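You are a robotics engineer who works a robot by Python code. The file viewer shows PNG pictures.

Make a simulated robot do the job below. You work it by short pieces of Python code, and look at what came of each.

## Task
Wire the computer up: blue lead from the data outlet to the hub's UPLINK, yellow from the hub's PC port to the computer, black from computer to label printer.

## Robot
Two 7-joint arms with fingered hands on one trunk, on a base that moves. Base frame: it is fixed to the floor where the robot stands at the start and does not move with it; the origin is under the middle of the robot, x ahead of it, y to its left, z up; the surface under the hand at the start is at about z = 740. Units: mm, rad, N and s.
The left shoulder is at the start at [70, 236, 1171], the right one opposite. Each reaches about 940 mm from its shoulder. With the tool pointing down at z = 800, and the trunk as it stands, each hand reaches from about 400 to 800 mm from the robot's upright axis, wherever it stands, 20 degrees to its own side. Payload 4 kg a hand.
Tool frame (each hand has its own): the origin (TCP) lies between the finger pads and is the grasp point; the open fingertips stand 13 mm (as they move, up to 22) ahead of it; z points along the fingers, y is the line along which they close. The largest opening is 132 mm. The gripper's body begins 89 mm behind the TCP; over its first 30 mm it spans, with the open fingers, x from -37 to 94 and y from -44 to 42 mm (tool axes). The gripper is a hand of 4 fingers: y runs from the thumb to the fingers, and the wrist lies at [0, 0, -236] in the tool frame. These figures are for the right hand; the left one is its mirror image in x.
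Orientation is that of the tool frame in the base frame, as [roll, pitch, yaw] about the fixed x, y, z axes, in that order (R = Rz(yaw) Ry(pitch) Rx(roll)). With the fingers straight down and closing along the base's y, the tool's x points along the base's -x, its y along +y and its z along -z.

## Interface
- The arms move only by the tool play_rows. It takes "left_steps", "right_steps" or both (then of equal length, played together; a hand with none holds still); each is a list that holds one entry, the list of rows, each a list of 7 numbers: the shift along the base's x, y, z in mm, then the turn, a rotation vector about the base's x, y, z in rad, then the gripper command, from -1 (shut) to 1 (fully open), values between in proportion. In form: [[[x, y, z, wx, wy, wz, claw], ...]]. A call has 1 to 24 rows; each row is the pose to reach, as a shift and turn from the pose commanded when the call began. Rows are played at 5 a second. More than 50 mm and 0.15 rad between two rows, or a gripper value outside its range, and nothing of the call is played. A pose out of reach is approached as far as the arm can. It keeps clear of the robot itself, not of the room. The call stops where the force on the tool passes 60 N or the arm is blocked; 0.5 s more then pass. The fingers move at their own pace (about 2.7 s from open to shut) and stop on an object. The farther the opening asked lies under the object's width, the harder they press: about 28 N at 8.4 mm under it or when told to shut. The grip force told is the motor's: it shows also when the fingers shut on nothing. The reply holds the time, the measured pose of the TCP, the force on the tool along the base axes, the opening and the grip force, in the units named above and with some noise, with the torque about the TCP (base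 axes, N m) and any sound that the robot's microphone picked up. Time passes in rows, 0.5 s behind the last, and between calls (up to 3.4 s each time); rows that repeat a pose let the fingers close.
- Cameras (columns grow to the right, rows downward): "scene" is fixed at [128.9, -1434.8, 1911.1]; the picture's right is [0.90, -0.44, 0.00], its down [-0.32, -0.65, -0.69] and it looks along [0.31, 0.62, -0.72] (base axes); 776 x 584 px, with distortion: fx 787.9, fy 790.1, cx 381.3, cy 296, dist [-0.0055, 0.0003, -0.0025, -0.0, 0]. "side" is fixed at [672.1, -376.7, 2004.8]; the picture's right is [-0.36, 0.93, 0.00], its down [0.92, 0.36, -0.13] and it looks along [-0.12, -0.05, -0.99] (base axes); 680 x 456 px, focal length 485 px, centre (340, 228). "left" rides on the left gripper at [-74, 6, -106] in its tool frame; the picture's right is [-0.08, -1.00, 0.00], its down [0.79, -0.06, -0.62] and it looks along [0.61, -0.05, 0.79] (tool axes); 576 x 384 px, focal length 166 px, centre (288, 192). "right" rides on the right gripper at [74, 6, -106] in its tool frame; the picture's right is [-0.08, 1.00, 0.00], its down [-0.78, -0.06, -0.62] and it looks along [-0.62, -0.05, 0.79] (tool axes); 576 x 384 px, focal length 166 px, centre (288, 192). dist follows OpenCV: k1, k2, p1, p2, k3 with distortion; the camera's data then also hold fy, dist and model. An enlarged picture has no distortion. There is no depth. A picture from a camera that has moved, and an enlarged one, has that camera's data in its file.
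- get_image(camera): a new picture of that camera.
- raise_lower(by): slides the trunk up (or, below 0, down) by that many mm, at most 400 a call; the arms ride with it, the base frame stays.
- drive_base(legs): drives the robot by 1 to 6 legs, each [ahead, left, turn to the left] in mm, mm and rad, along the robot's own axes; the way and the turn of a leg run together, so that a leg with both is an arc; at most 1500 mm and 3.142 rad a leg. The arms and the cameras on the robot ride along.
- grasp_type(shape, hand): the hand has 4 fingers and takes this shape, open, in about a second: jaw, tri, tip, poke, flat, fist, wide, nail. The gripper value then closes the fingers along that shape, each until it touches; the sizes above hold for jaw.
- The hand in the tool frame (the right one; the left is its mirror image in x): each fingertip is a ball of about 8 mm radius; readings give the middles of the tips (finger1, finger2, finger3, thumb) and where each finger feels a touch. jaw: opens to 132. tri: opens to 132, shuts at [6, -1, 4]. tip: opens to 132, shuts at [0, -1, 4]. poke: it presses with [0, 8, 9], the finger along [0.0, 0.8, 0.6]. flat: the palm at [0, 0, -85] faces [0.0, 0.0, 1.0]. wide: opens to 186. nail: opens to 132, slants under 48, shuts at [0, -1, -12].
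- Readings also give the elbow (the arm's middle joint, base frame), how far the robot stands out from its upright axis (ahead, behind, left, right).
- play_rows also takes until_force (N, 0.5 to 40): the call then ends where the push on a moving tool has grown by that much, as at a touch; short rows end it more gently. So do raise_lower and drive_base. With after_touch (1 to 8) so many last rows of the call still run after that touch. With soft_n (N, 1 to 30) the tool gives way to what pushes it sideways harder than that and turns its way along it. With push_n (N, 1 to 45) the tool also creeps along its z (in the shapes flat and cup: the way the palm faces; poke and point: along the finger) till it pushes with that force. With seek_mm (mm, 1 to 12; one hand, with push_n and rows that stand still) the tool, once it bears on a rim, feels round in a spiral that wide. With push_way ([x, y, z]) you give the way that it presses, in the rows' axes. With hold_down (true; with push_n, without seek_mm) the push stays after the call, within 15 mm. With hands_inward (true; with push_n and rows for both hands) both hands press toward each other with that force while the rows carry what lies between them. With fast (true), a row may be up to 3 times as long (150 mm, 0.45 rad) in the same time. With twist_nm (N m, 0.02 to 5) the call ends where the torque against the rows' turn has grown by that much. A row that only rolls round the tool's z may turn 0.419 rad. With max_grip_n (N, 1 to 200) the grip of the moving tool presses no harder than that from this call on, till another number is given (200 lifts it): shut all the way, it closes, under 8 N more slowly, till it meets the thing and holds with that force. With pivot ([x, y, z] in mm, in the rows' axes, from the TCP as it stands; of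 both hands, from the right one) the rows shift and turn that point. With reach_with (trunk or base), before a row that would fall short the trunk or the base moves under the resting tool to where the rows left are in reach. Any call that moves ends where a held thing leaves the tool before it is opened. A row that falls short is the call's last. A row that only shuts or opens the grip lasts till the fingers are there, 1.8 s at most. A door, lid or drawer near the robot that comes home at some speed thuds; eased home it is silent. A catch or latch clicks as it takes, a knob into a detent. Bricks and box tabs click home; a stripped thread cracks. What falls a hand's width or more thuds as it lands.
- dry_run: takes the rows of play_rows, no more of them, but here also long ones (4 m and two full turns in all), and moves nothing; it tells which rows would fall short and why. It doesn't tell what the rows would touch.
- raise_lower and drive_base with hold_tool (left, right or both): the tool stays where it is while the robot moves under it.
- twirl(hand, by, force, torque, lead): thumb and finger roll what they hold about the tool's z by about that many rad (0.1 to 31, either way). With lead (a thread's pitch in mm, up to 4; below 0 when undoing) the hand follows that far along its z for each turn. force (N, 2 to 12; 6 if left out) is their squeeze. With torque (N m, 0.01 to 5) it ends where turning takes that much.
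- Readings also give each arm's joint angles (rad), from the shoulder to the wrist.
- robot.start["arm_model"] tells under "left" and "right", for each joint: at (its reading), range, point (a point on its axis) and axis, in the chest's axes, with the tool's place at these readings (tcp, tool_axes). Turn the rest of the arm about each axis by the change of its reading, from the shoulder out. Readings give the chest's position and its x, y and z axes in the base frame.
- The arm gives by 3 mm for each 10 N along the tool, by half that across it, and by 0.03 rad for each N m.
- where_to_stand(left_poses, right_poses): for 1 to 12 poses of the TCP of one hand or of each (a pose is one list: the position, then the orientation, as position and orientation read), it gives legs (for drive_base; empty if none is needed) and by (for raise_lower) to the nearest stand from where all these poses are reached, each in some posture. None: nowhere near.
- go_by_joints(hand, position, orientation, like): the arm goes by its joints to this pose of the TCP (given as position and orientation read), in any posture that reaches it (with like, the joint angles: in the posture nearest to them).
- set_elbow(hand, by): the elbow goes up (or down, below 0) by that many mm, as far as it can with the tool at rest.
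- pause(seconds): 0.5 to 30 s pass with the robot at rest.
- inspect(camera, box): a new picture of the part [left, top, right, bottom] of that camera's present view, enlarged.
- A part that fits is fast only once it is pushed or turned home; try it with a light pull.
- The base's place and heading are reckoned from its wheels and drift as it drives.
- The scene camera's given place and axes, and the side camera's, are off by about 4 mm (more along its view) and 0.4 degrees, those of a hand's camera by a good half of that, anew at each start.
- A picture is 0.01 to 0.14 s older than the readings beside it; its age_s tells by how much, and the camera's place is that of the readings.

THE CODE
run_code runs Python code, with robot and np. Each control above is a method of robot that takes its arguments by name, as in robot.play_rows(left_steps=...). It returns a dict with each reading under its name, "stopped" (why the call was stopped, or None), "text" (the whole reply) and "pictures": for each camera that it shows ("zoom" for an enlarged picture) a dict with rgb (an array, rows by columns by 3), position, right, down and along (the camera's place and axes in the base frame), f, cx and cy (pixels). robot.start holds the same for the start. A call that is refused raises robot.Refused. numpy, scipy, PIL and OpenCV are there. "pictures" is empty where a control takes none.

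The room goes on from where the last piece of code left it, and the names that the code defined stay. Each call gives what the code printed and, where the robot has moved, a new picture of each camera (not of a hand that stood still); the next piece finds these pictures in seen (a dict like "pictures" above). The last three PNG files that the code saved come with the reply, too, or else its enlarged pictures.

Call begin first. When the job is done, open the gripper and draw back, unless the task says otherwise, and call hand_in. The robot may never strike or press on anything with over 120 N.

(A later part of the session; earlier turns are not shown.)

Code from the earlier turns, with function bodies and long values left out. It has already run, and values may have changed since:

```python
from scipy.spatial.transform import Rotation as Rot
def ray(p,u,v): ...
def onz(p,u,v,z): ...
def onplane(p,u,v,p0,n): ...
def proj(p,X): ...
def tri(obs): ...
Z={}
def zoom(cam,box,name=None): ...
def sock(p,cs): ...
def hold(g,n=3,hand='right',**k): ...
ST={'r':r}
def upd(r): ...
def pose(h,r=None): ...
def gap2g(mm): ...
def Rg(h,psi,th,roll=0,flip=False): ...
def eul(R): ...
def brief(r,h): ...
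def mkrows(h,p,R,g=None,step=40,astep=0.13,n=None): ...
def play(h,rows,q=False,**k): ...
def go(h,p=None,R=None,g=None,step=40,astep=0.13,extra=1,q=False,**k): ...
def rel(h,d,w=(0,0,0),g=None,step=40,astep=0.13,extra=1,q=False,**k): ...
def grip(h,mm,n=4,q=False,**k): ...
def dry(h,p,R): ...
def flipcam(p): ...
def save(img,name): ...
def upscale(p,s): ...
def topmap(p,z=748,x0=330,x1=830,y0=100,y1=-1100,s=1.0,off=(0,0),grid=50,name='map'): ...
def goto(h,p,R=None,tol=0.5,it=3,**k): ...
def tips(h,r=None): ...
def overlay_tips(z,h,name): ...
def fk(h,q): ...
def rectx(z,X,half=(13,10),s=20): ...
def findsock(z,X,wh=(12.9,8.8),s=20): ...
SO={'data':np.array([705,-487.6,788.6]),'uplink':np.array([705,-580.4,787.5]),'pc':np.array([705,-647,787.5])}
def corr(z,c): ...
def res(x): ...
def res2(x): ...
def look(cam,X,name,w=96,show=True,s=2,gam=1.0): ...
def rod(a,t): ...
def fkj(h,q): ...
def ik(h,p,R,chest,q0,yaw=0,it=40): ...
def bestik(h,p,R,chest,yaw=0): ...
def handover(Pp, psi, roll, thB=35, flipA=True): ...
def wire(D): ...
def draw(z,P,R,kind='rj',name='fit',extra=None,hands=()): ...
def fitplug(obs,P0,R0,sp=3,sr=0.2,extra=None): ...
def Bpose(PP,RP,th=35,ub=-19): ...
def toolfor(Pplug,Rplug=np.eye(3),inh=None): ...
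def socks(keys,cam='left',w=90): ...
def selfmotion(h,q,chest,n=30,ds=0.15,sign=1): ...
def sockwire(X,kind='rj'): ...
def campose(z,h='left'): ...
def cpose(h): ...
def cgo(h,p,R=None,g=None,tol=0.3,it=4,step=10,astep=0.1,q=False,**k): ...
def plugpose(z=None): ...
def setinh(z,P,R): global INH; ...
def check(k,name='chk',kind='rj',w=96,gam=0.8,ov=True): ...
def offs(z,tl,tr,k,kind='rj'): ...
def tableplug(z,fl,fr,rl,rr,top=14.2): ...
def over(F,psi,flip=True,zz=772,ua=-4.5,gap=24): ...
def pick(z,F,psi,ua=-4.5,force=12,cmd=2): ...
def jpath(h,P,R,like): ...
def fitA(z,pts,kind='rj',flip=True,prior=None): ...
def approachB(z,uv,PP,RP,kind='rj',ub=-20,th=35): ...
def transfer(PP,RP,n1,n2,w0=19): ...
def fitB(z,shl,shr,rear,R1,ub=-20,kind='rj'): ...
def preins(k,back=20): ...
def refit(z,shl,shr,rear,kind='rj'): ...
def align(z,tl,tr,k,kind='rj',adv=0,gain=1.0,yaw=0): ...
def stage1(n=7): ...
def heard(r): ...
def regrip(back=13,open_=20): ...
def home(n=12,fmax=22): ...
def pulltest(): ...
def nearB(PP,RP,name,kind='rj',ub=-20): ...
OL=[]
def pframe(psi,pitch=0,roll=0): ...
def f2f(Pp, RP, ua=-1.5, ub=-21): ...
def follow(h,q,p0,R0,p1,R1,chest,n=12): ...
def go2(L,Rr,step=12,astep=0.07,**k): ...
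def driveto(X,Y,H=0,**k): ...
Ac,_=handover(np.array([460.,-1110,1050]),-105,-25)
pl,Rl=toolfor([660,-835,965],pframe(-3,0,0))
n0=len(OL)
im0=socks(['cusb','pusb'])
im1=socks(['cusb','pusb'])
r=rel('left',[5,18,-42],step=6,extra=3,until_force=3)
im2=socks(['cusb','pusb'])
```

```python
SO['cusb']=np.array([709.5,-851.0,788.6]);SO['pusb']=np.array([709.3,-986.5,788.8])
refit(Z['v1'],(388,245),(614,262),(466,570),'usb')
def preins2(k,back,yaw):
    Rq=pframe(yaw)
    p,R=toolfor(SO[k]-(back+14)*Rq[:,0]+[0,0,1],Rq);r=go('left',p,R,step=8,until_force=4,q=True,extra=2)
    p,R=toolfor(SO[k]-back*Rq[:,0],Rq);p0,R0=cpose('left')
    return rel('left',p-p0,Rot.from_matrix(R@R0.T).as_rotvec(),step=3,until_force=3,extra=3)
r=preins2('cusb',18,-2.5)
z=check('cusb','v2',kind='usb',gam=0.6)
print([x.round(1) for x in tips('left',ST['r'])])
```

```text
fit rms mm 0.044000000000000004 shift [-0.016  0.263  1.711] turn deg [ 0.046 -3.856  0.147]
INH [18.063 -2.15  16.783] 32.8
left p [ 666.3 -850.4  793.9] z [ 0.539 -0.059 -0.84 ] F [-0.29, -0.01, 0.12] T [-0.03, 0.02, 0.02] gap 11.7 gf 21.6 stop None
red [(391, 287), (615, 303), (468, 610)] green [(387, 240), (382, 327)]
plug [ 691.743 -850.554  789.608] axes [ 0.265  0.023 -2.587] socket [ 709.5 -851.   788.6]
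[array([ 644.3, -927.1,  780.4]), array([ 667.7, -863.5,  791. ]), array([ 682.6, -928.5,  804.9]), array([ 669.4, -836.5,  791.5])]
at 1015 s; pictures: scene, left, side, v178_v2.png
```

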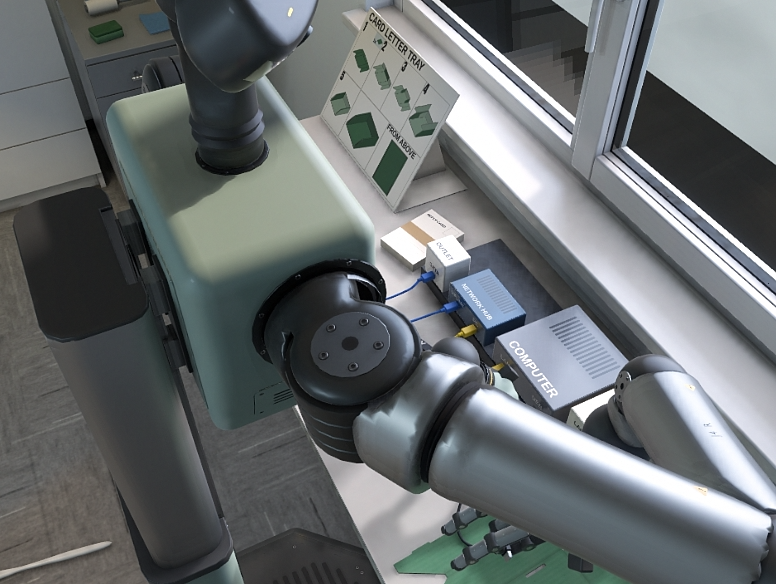

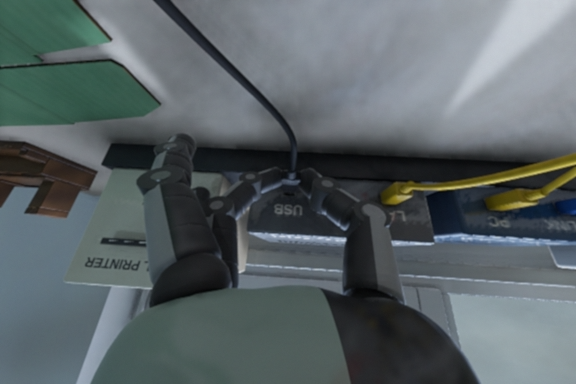

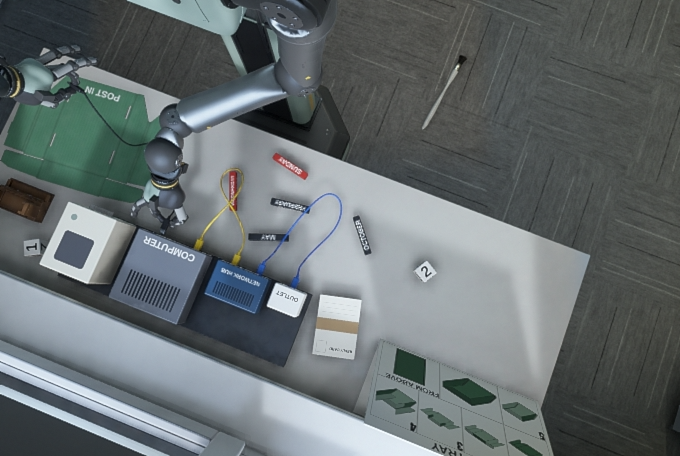

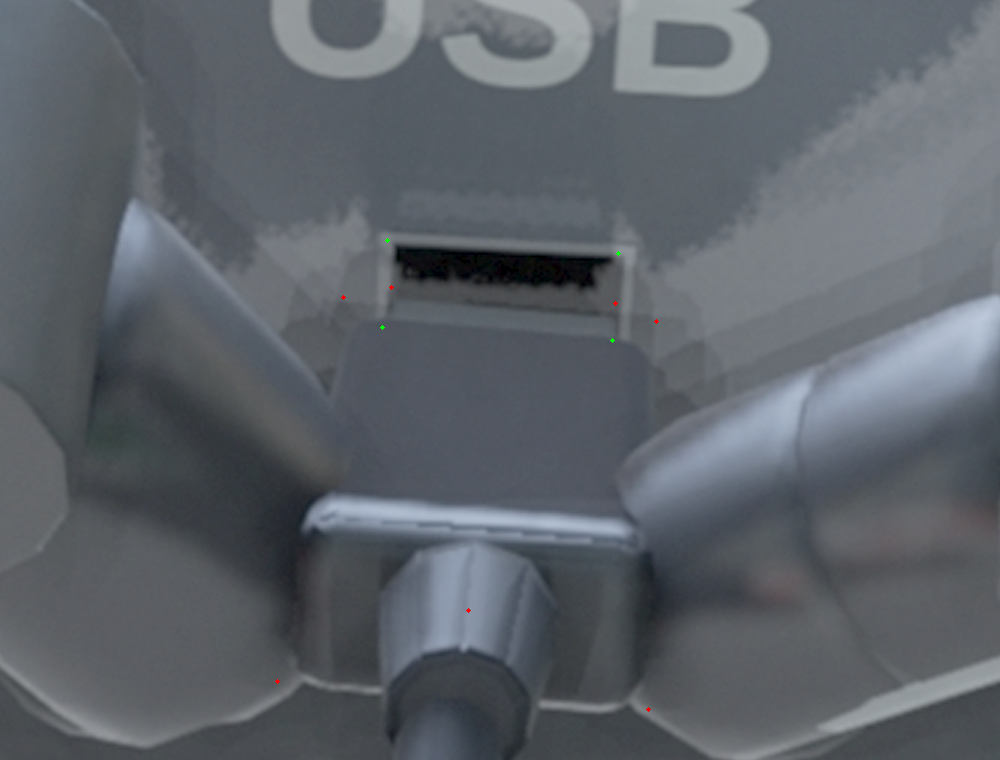

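```python
refit(Z['v2'],(393,301),(616,317),(468,612),'usb')
r=align(Z['v2'],(394,246),(623,258),'cusb','usb',adv=3.5,gain=0.9,yaw=-3)
z=check('cusb','v3',kind='usb',gam=0.6)
```

```text
fit rms mm 0.006 shift [ 0.    -0.115 -0.644] turn deg [-0.214  1.141 -0.216]
INH [17.715 -2.052 17.328] 34.0
socket minus tip [ 8.375 -0.234 -0.49 ] width 13.06 roll -0.2
turn deg [-0.107 -1.167 -0.199]
left p [ 669.7 -849.   793.1] z [ 0.559 -0.059 -0.827] F [-0.22, 0.03, 0.1] T [-0.02, -0.03, 0.0] gap 11.7 gf 22.2 stop None
red [(391, 287), (614, 303), (466, 598)] green [(376, 257), (371, 347)]
plug [ 695.718 -851.     789.231] axes [ 0.121 -0.125 -2.857] socket [ 709.5 -851.   788.6]
at 1016 s; pictures: scene, left, side, v179_v3.png
```

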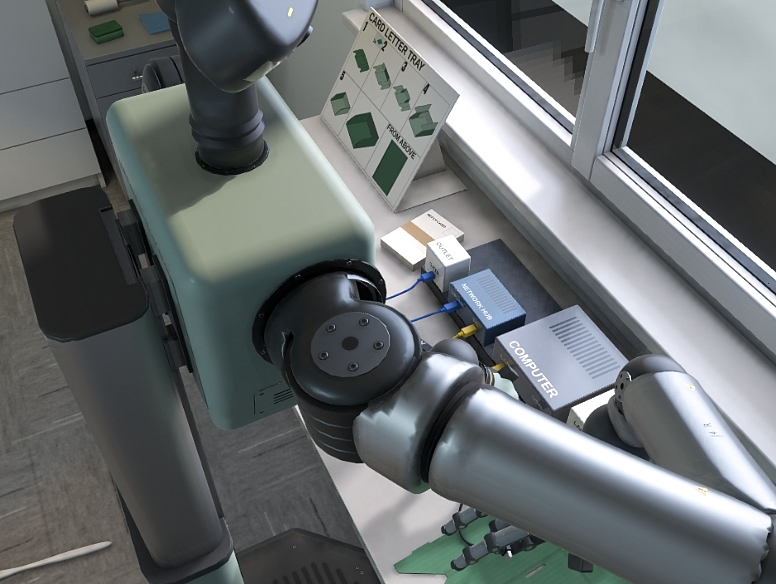

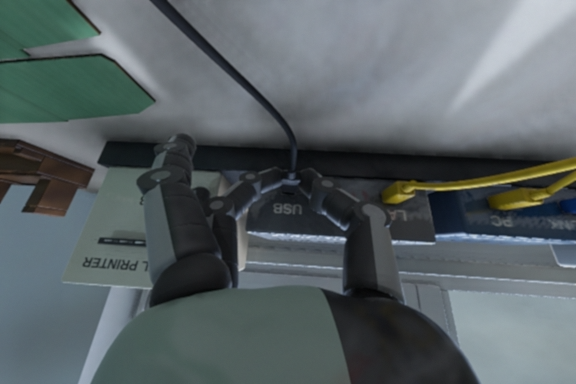

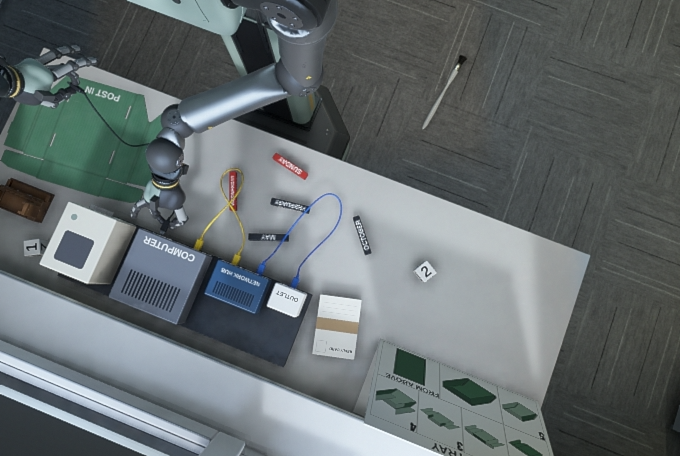

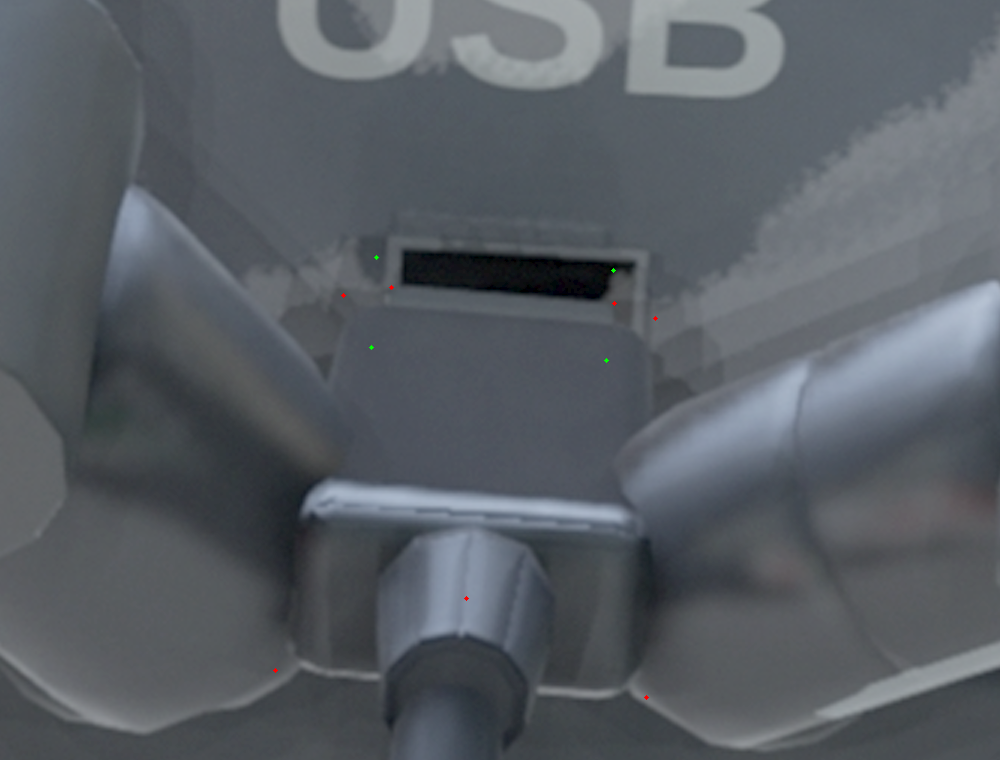

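```python
refit(Z['v3'],(390,285),(614,301),(466,597),'usb')
r=align(Z['v3'],(402,250),(636,262),'cusb','usb',adv=2.2,gain=0.9,yaw=-3)
z=check('cusb','v4',kind='usb',gam=0.6)
```

```text
fit rms mm 0.014000000000000002 shift [-0.004  0.022  0.097] turn deg [-0.049 -0.078  0.041]
INH [17.766 -2.072 17.245] 33.9
socket minus tip [ 4.397 -0.917 -0.238] width 13.05 roll -0.3
turn deg [-0.064  0.204 -0.184]
left p [ 673.1 -850.7  792.2] z [ 0.559 -0.059 -0.827] F [0.17, 0.09, 0.26] T [0.01, 0.03, -0.03] gap 11.7 gf 21.7 stop None
red [(392, 286), (615, 302), (467, 598)] green [(394, 224), (389, 316)]
plug [ 696.658 -850.125  787.053] axes [ 0.086 -0.133 -2.762] socket [ 709.5 -851.   788.6]
at 1018 s; pictures: scene, side, v180_v4.png
```

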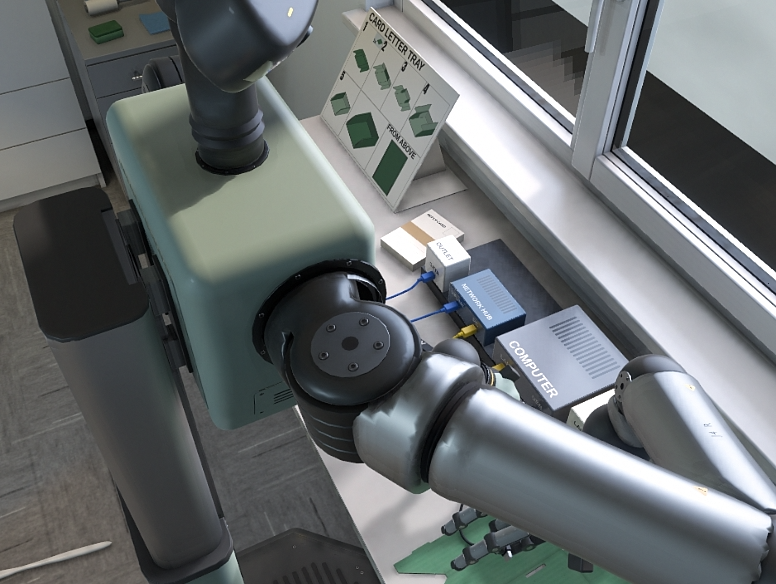

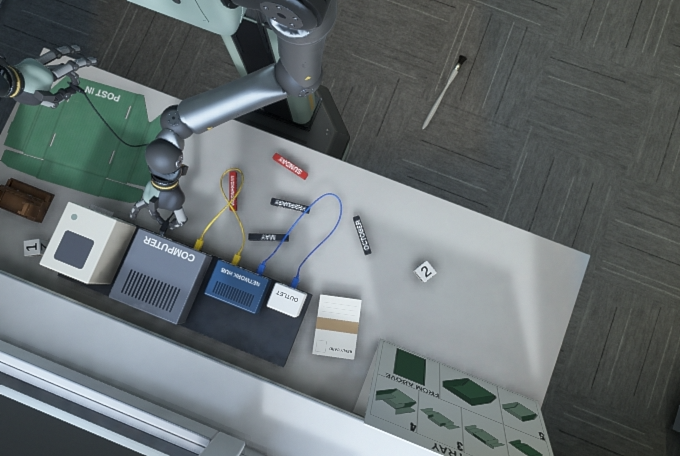

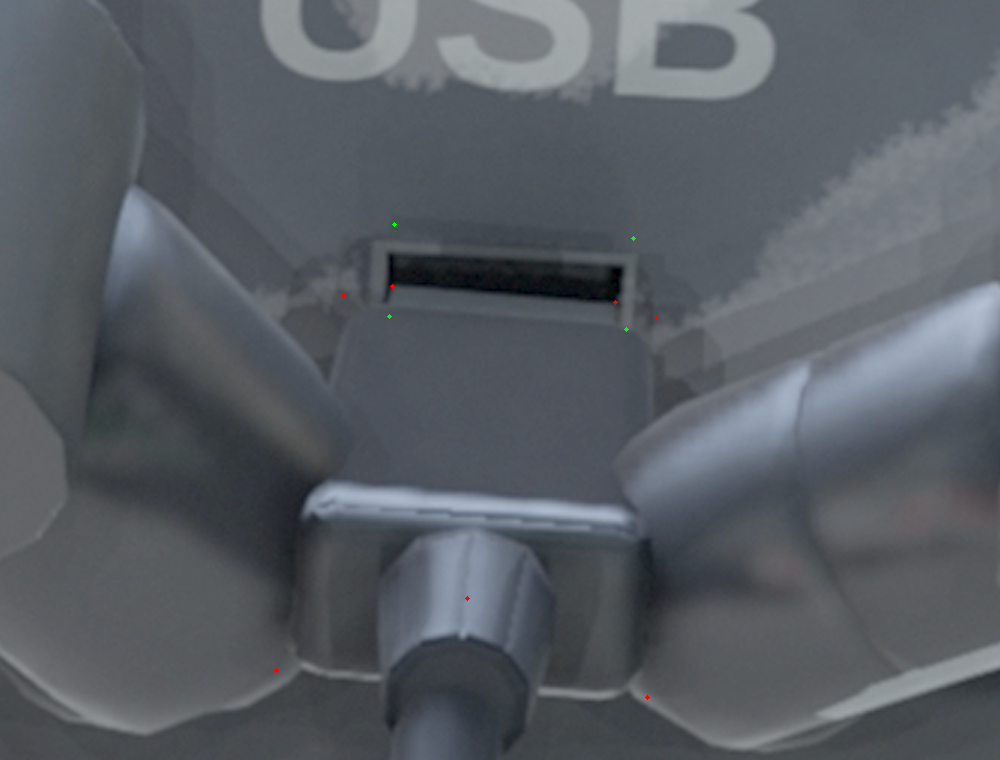

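```python
d=offs(Z['v4'],(388,253),(623,266),'cusb','usb')
def pushin(n=10,fmax=14,stepx=1.5):
    sn=0
    for i in range(n):
        r=rel('left',[stepx,0,0],step=0.75,extra=3,until_force=7,q=True);t=r.get('left_touch');F=r.get('left_mean force',r['left_wrist_force']);sp=bool(t and (t[2] or t[0]))
        print(np.round(pose('left')[0],1),F,r['left_ft_torque'],r['left_grasp_force'],'spare' if sp else '',heard(r))
        if heard(r): sn=1
        if r['stopped'] or F[0]<-fmax or sp or sn: break
    return r,sn
r,sn=pushin(9,fmax=8)
z=check('cusb','v5',kind='usb',gam=0.6)
```

```text
socket minus tip [ 3.453 -0.088 -0.155] width 13.03 roll -0.0
[ 673.  -851.7  792.5] [0.18, -0.28, 0.26] [0.01, -0.01, -0.03] 22.2  []
[ 673.9 -850.8  791.8] [-0.7, 0.21, 0.01] [0.03, 0.01, -0.05] 22.1  []
[ 675.9 -850.2  793.5] [-2.72, 0.13, 0.0] [-0.01, 0.04, -0.01] 21.4  []
[ 677.4 -851.   793. ] [-4.41, 0.33, -0.21] [0.0, 0.01, 0.0] 21.9  []
[ 677.9 -850.8  793.1] [-5.89, 0.16, -0.3] [0.03, 0.03, -0.02] 22.1  []
[ 677.2 -849.7  792.9] [-8.01, 0.25, -0.04] [0.0, 0.02, -0.07] 21.8  []
red [(391, 286), (614, 302), (466, 598)] green [(349, 297), (344, 390)]
plug [ 703.455 -852.192  789.184] axes [ 0.12  -0.027 -2.881] socket [ 709.5 -851.   788.6]
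at 1025 s; pictures: scene, left, side, v181_v5.png
```

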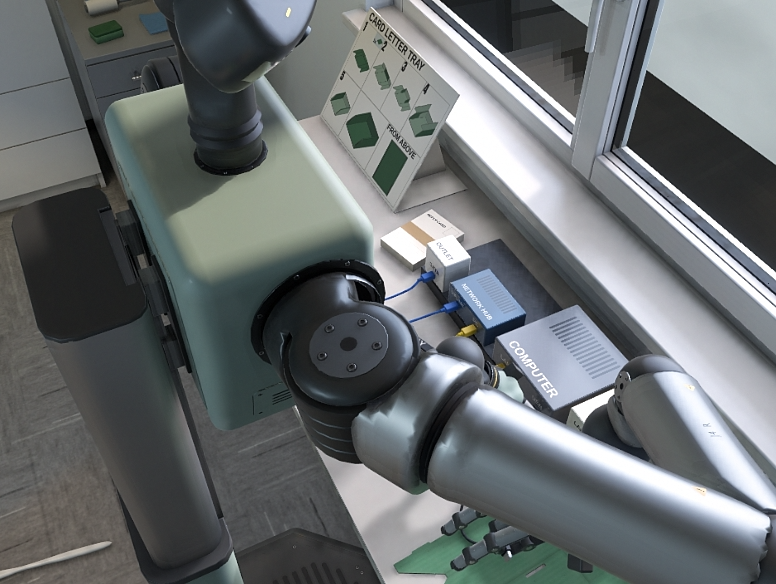

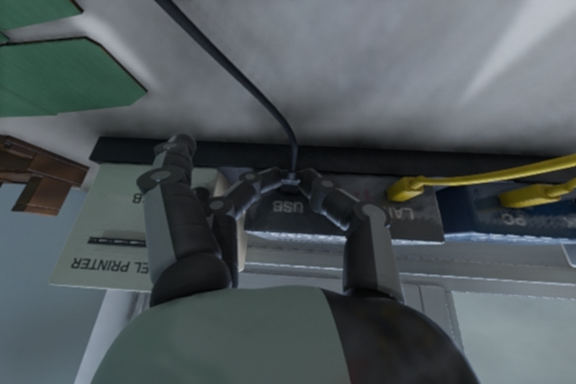

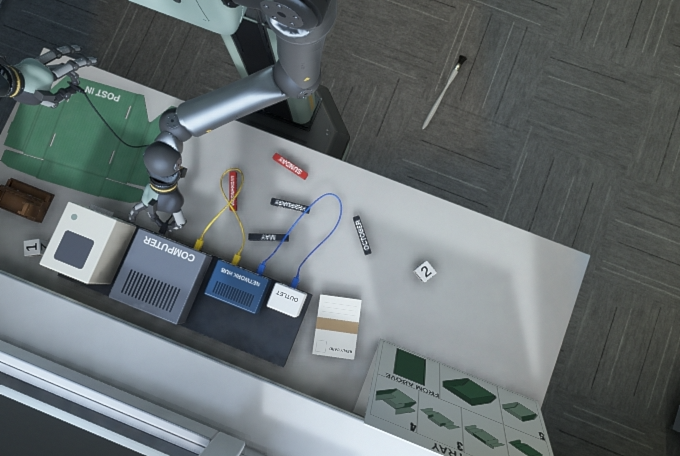

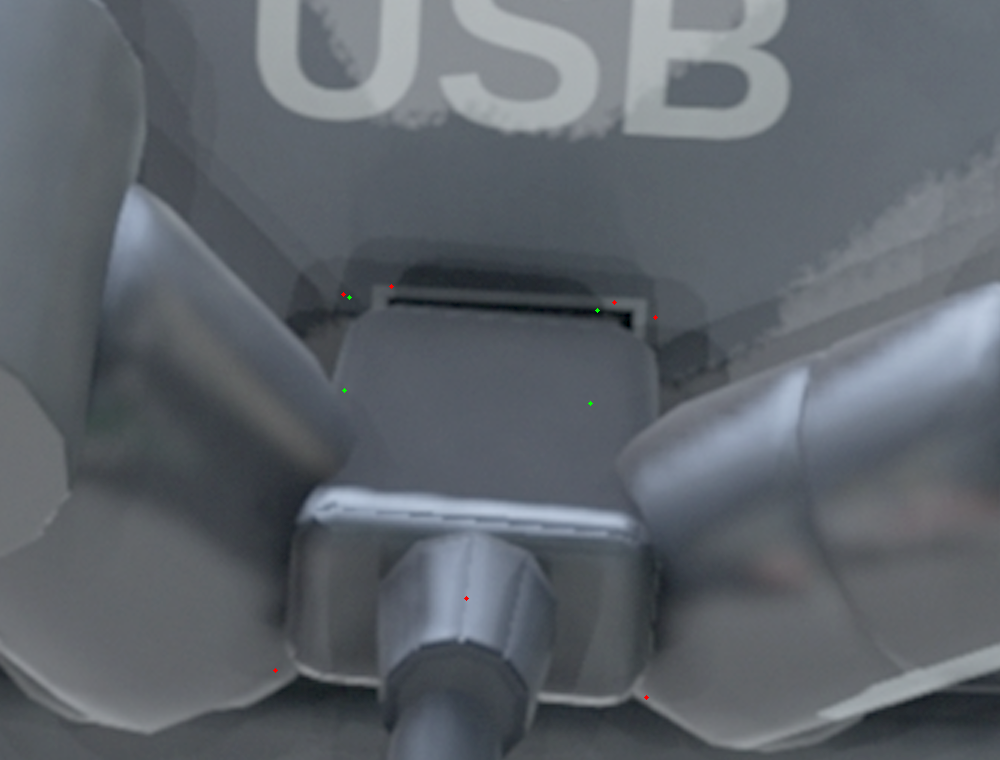

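```python
r,sn=pushin(4,fmax=14)
z=check('cusb','v6',kind='usb',gam=0.6)
print([x.round(1) for x in tips('left',ST['r'])])
```

```text
[ 677.4 -849.6  792.6] [-8.51, -0.38, -0.22] [-0.01, 0.04, -0.01] 22.3  []
[ 679.8 -851.4  791.8] [-10.2, 0.08, 0.22] [0.02, 0.01, -0.01] 22.2  []
[ 681.1 -850.9  789.6] [-12.43, 0.33, 0.01] [-0.02, 0.0, 0.0] 22.5  []
[ 684.1 -852.   791.5] [-10.09, 1.1, 0.31] [0.01, 0.03, 0.0] 21.9  ['heard: snap']
red [(392, 286), (615, 302), (467, 598)] green [(340, 293), (336, 391)]
plug [ 710.043 -852.529  786.861] axes [ 0.039  0.101 -2.828] socket [ 709.5 -851.   788.6]
[array([ 662.2, -928.7,  777.6]), array([ 685.6, -865.1,  788.6]), array([ 700.1, -930.1,  802.8]), array([ 687.3, -838.2,  789.1])]
at 1030 s; pictures: scene, left, side, v182_v6.png
```

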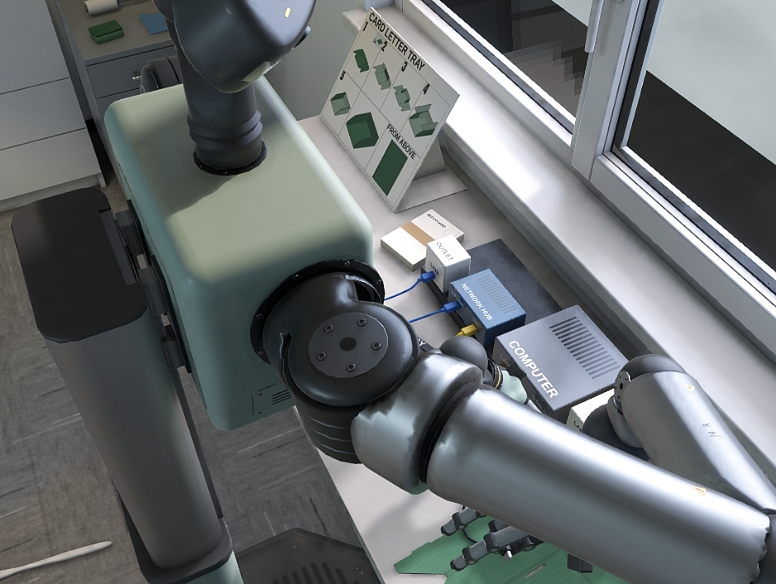

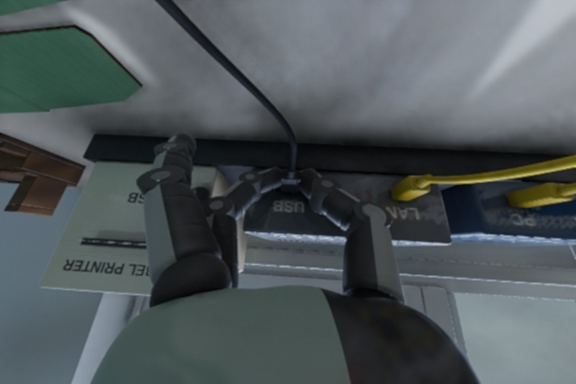

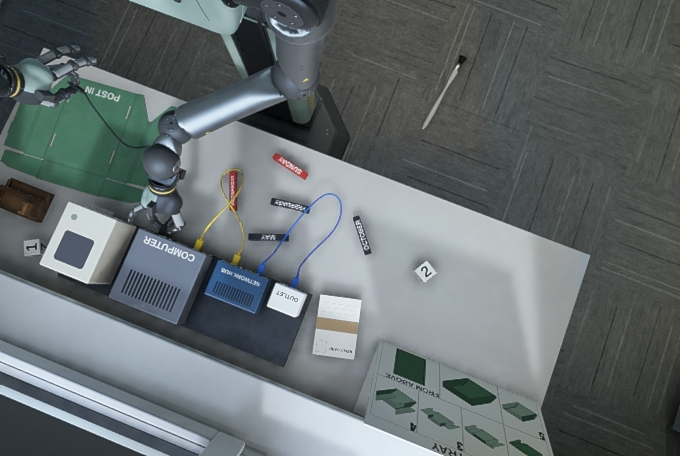

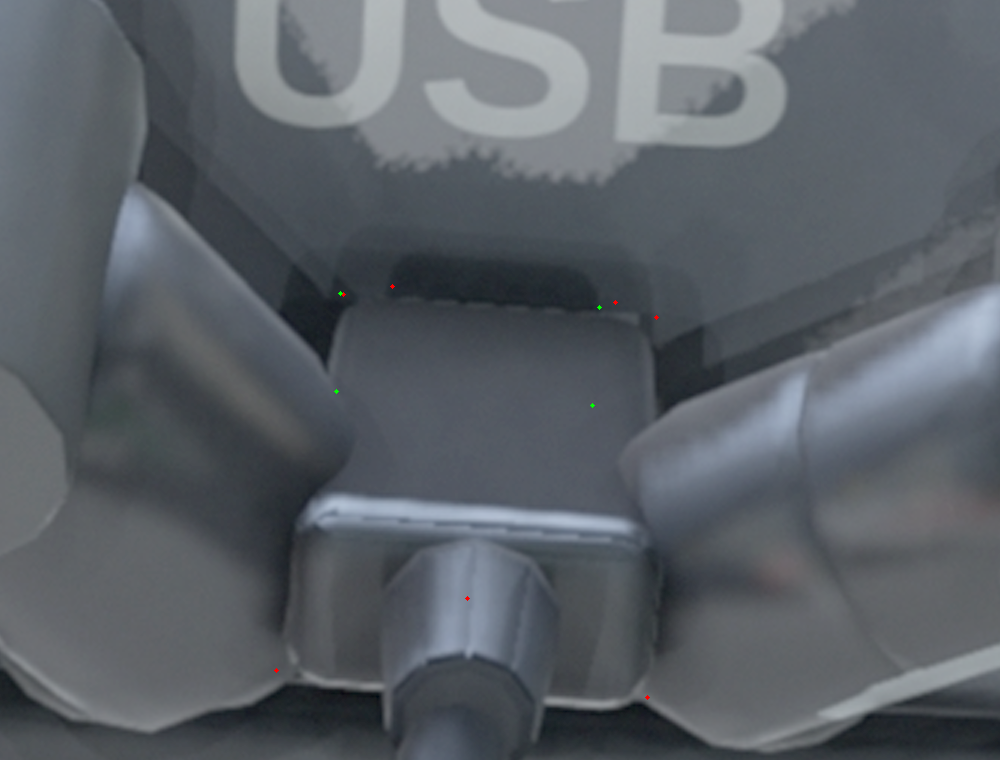

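```python
pulltest()
r=rel('left',[-12,0,55],step=10,until_force=4,extra=2)
z=look('left',SO['cusb'],'cdone',w=140,s=1,gam=0.6)
print(r['left_joint angles'],r.get('right_touch'))
```

```text
[ 683.2 -851.5  793.2] [-2.2, -0.8, -0.87] []
[ 682.9 -851.5  792.7] [0.84, -0.82, 0.47] []
[ 683.3 -851.1  792.4] [4.34, -1.68, 0.15] []
left p [ 673.9 -851.4  829.2] z [ 0.557 -0.058 -0.828] F [0.4, -0.2, -0.1] T [-0.02, 0.04, 0.0] gap 27.5 gf 0.0 stop None
left p [ 661.5 -851.1  881.6] z [ 0.557 -0.058 -0.828] F [-0.18, 0.14, -0.07] T [0.0, -0.02, 0.01] gap 27.5 gf 0.0 stop None
[-0.01, -0.042, -0.981, 1.838, 1.34, -1.08, -2.079] [None, [0.1, 3.6, 4.8], None, [-0.3, -3.8, 4.2]]
at 1043 s; pictures: scene, left, side, v183_cdone.png
```

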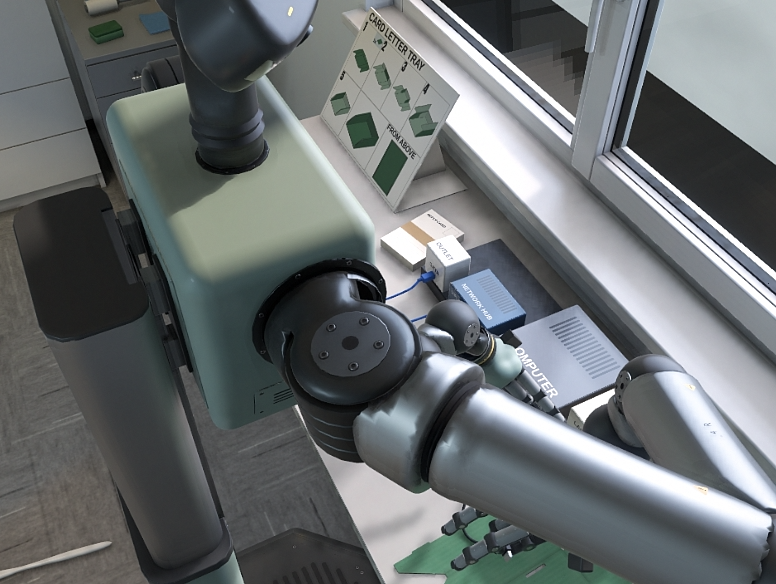

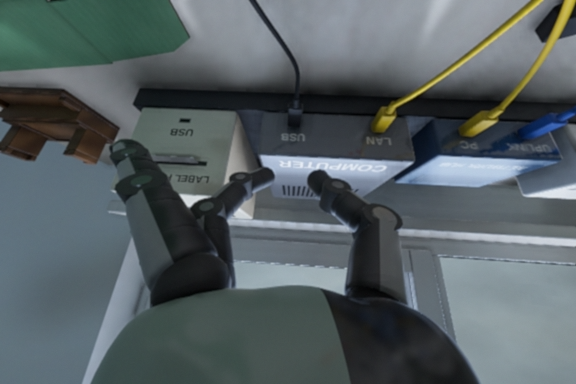

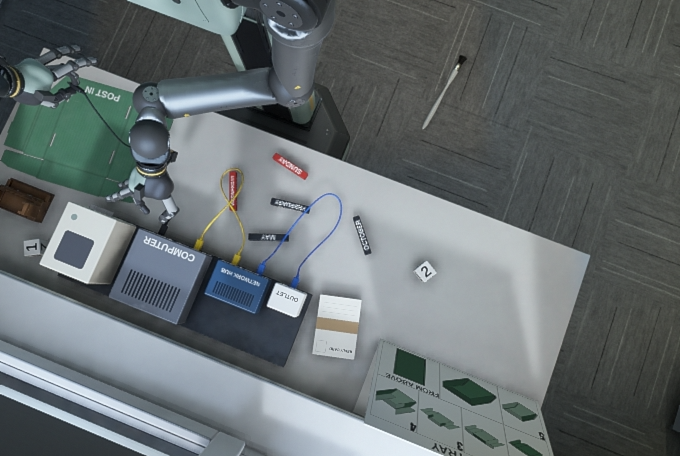

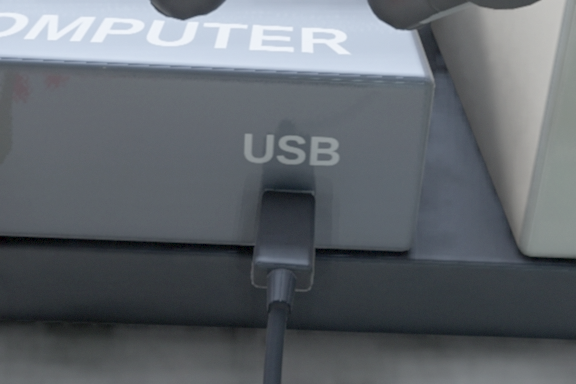

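```python
r=rel('left',[-20,15,45],step=15,until_force=4,q=True)
A,B=handover(np.array([628,-800,945.]),-90,-25)
dry('left',B[0]+[0,0,40],B[1])
t_=robot.dry_run(left_steps=[[[float(x) for x in r_] for r_ in mkrows('left',B[0]+[0,0,40],B[1],n=8)]])['text']
if 'every row' in t_:
    r=go('left',B[0]+[0,0,40],B[1],g=gap2g(36),until_force=5,step=25)
    r=go('left',B[0]+[-70,190,40],B[1],step=30,until_force=5);print(r['left_joint angles'])
    A,_=handover(np.array([540.,-960,960]),-100,-25)
    r=go('right',*A,step=10,until_force=3);print(r.get('right_touch'))
```

```text
left hand would fall short: row 8 (row 8: joint 3, 5, 6 at its end (1 is at the shoulder); short by 4.0 mm and 0.087 rad; another posture of the arm reaches the last pose; with reach_with the robot looks for a place from which the rows are in reach)
left fingertips at the last pose, as now bent (base frame): [[584.0, -752.0, 894.0], [620.0, -781.0, 968.0], [563.0, -791.0, 906.0], [636.0, -780.0, 1008.0]]
at 1047 s; pictures: scene, left, side
```

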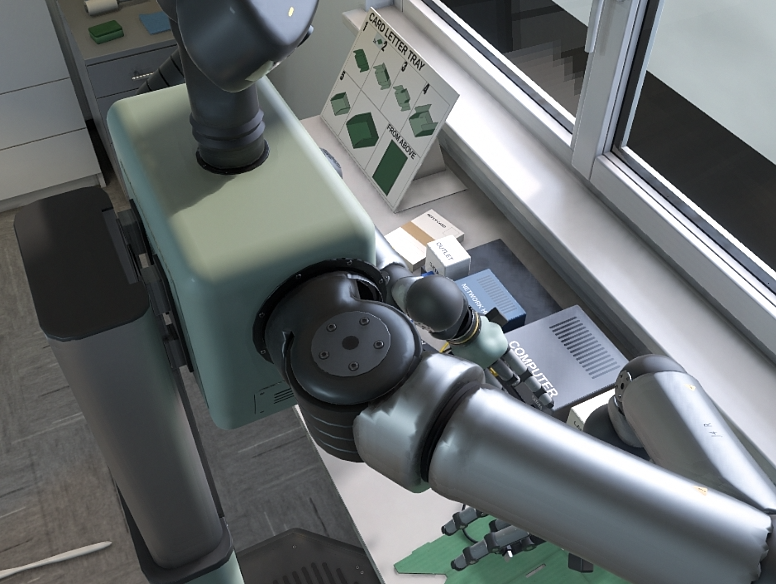

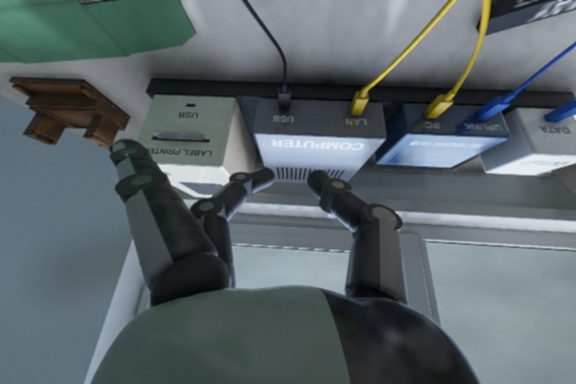

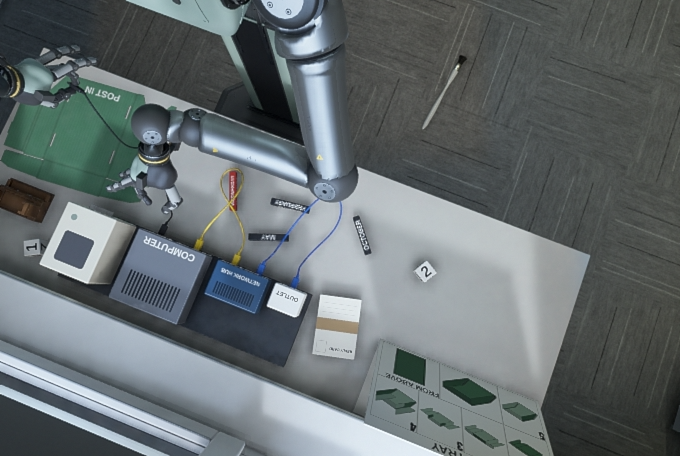

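```python
r=upd(robot.raise_lower(by=85,until_force=4));print(r['stopped'],r['chest position'],r['left_joint angles'],r['right_wrist_force'])
Pk=np.array([590.,-660,1075])
q1=jpath('left',Pk,B[1],[0.3,1.2,-1.6,2.2,0.7,0,-2.2])
```

```text
None [219.2, -831.0, 1452.5] [0.606, 0.452, -1.56, 2.107, 0.501, -1.6, -0.562] [-0.2, 1.1, 0.6]
[ 0.237  1.367 -1.554  2.341  0.685 -0.11  -2.269] 0.0 0.17
[ 641. -835. 1013.] spare [ 628. -934. 1023.] elbow [ 473. -470. 1185.]
[ 647. -806.  998.] spare [ 609. -899.  999.] elbow [ 444. -422. 1193.]
[ 648. -775.  993.] spare [ 589. -856.  981.] elbow [ 414. -378. 1210.]
[ 642. -744.  999.] spare [ 570. -806.  968.] elbow [ 385. -339. 1235.]
[ 630. -713. 1016.] spare [ 555. -754.  964.] elbow [ 356. -306. 1269.]
[ 613. -684. 1041.] spare [ 545. -702.  969.] elbow [ 331. -279. 1309.]
[ 590. -660. 1075.] spare [ 540. -654.  988.] elbow [ 311. -260. 1354.]
at 1053 s; pictures: scene, right, left, side
```

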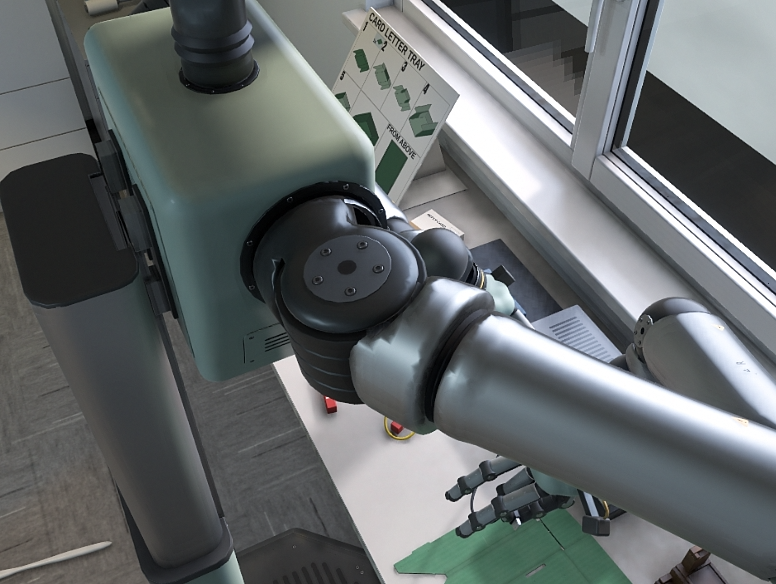

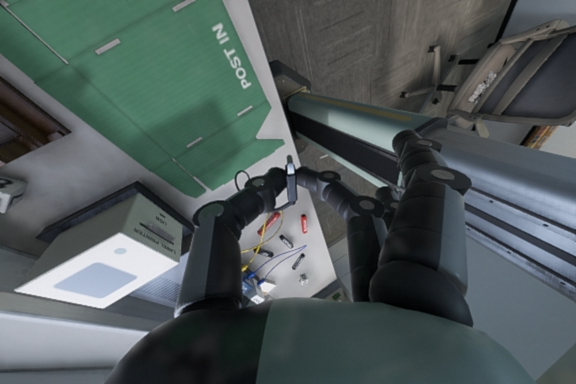

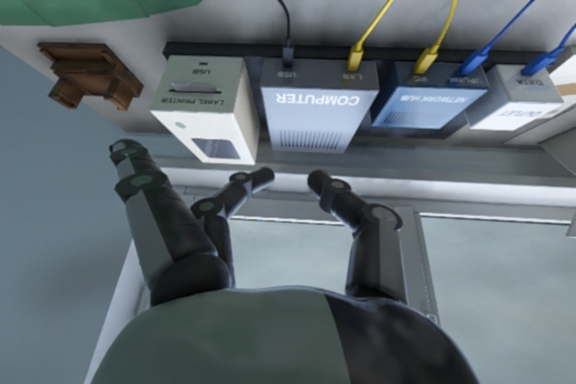

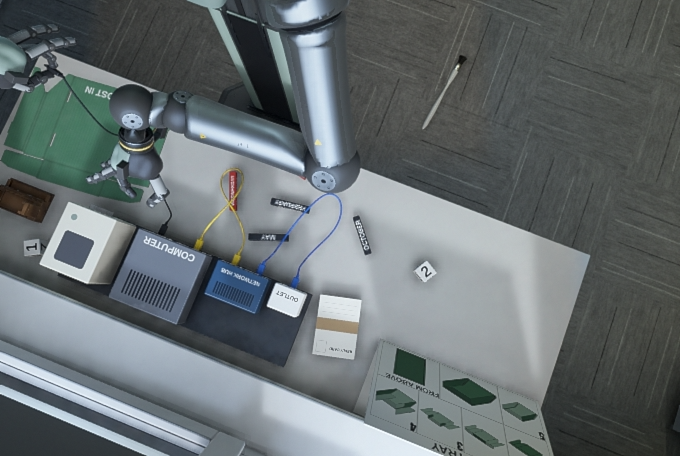

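```python
r=upd(robot.go_by_joints(hand='left',position=[float(x) for x in Pk],orientation=[float(x) for x in eul(B[1])],like=[float(x) for x in q1]))
print(r['stopped'],r['left_position'],r['left_joint angles'])
A,_=handover(np.array([520.,-950,1030]),-100,-25)
dry('right',*A)
r=go('right',*A,step=10,until_force=3);print(r.get('right_touch'))
r=driveto(216,-972,until_force=4)
ch=np.array(r['chest position'])
A,B=handover(np.array([560.,ch[1]-15,1020]),-100,-25)
dry('right',*A)
r=go('right',*A,step=10,until_force=3,extra=3);print(r.get('right_touch'),r['right_joint angles'])
uu=pframe(-100)[:,0];pre=B[0]-130*uu+[-40,0,25]
dry('left',pre,B[1])
r=go('left',pre,B[1],g=gap2g(36),step=15,until_force=4,extra=4)
p,R=cpose('right')
z=look('right',p+6*R[:,2],'w1',w=96,s=2,gam=0.6)
```

```text
None [589.5, -660.0, 1074.1] [0.225, 1.368, -1.546, 2.34, 0.686, -0.101, -2.272]
every row is in reach
right fingertips at the last pose, as now bent (base frame): [[448.0, -957.0, 1069.0], [513.0, -946.0, 1038.0], [457.0, -912.0, 1067.0], [532.0, -949.0, 1031.0]]
right p [ 524.5 -945.9 1037.7] z [-0.416  0.076 -0.906] F [-0.2, 0.1, 0.9] T [0.02, 0.01, 0.02] gap 3.7 gf 15.0 stop None
[None, [0.1, 4.8, 4.7], None, [0.3, -3.3, 4.0]]
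None [213.3, -971.2, -0.002] [587.9, -801.0, 1074.6] [523.2, -1087.3, 1037.6] 27.8 3.7
every row is in reach
right fingertips at the last pose, as now bent (base frame): [[489.0, -990.0, 1058.0], [553.0, -978.0, 1027.0], [497.0, -945.0, 1056.0], [572.0, -981.0, 1020.0]]
right p [ 564.2 -980.  1028.2] z [-0.417  0.072 -0.906] F [0.15, 0.08, 0.16] T [0.0, -0.01, 0.02] gap 3.7 gf 14.4 stop None
[None, [0.3, 3.5, 5.1], None, [0.5, -4.5, 3.7]] [1.536, 0.244, -1.953, 1.756, -1.147, 0.328, 0.11]
every row is in reach
left fingertips at the last pose, as now bent (base frame): [[508.0, -803.0, 952.0], [538.0, -837.0, 1026.0], [480.0, -837.0, 964.0], [554.0, -839.0, 1065.0]]
left p [ 544.1 -833.1 1047.1] z [ 0.633 -0.691 -0.348] F [-0.19, -0.23, -0.04] T [0.03, 0.0, 0.05] gap 36.7 gf 0.0 stop None
at 1077 s; pictures: scene, right, left, side, v184_w1.png
```

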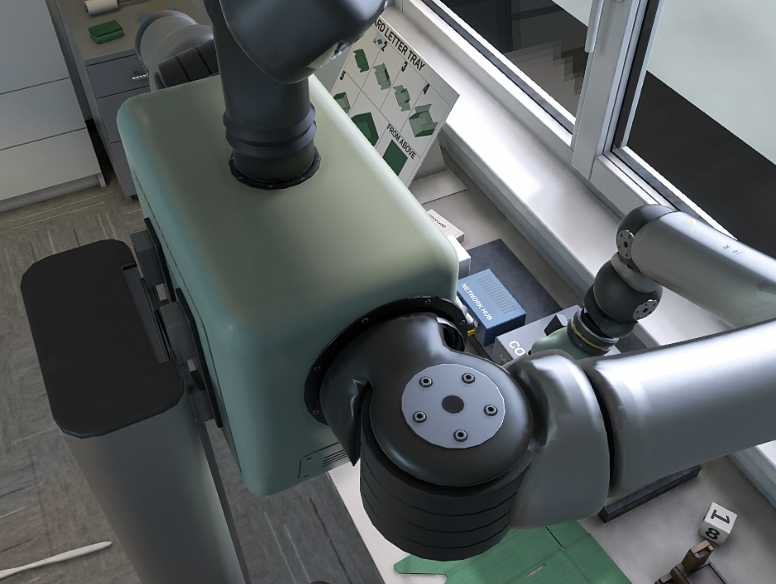

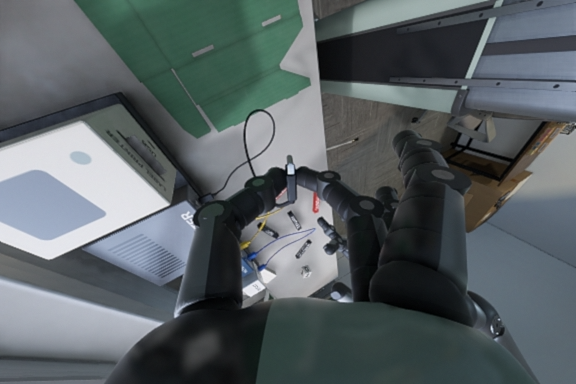

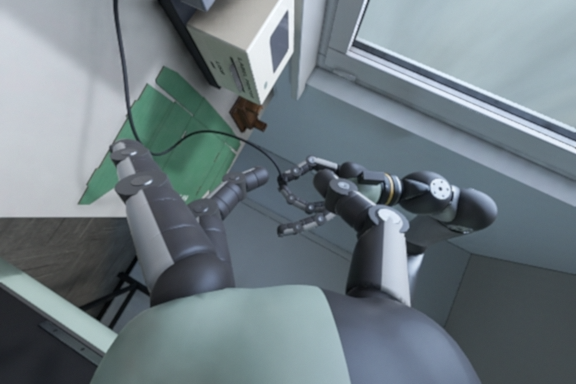

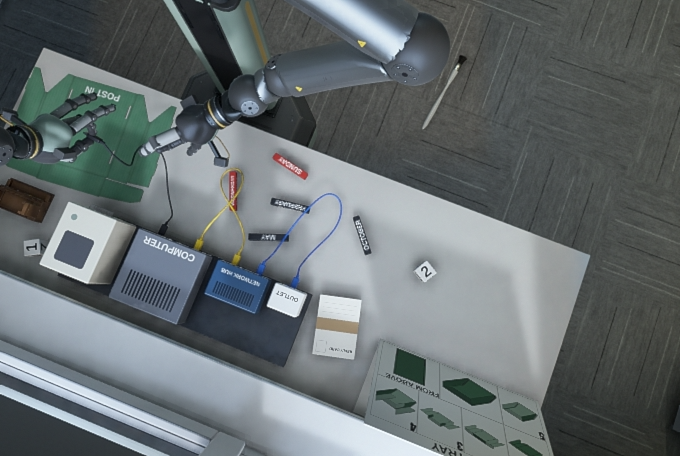

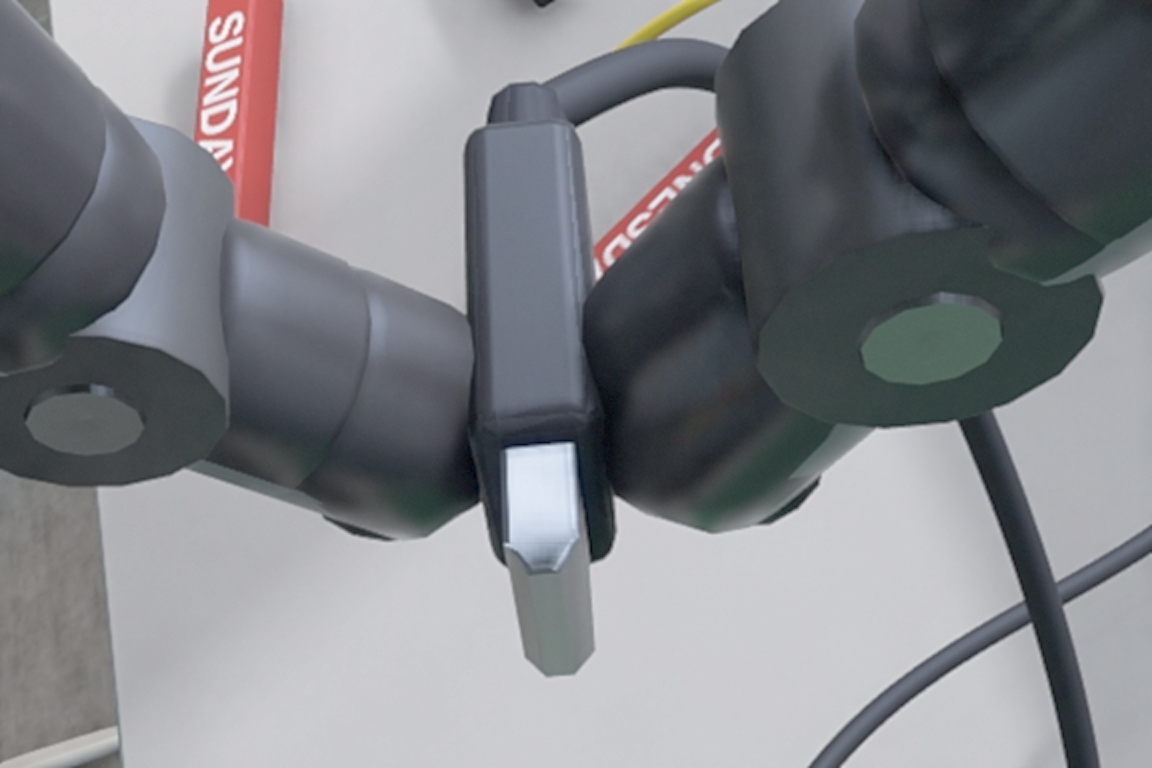

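```python
PP,RP=fitA(Z['w1'],dict(rootL=(504,447),rootR=(573,442),shL=(507,546),shR=(579,539),tipL=(529,572),tipR=(557,570),btipL=(548,676),btipR=(577,674),rearL=(470,129),rearR=(575,123)),'usb')
z2=dict(Z['w1']);z2['rgb']=(255*(z2['rgb']/255.)**0.6).astype(np.uint8);draw(z2,PP,RP,kind='usb',name='fitA')
print('A tips',[ (RP.T@(x-PP)).round(1) for x in tips('right',ST['r'])])
nearB(PP,RP,'w2','usb',ub=-22)
print(ST['r'].get('left_touch'),ST['r'].get('right_touch'),ST['r']['left_joint angles'])
z=Z['w2'];save(255*(z['rgb']/255.)**0.55,'raw')
```

```text
fit rms mm 0.13799999999999998 shift [1.975 0.746 0.487] turn deg [ 5.065 -2.256  7.081]
A tips [array([19.4,  8.8, 75.2]), array([-6.3,  2.9,  7.9]), array([-26.2,  13.6,  75.9]), array([ -7.1,   4.1, -12.2])]
left p [ 550.6 -948.2 1025.2] z [ 0.663 -0.721 -0.202] F [0.36, 0.08, 0.32] T [0.01, -0.05, -0.04] gap 36.7 gf 0.0 stop None
rear centre px [551.286 511.373]
None [None, [0.1, 4.2, 4.5], None, [0.3, -4.6, 3.9]] [0.162, 0.93, -1.587, 2.115, 0.686, -0.005, -2.463]
at 1083 s; pictures: scene, left, side, v185_fitA.png, v186_fit.png, v187_raw.png
```

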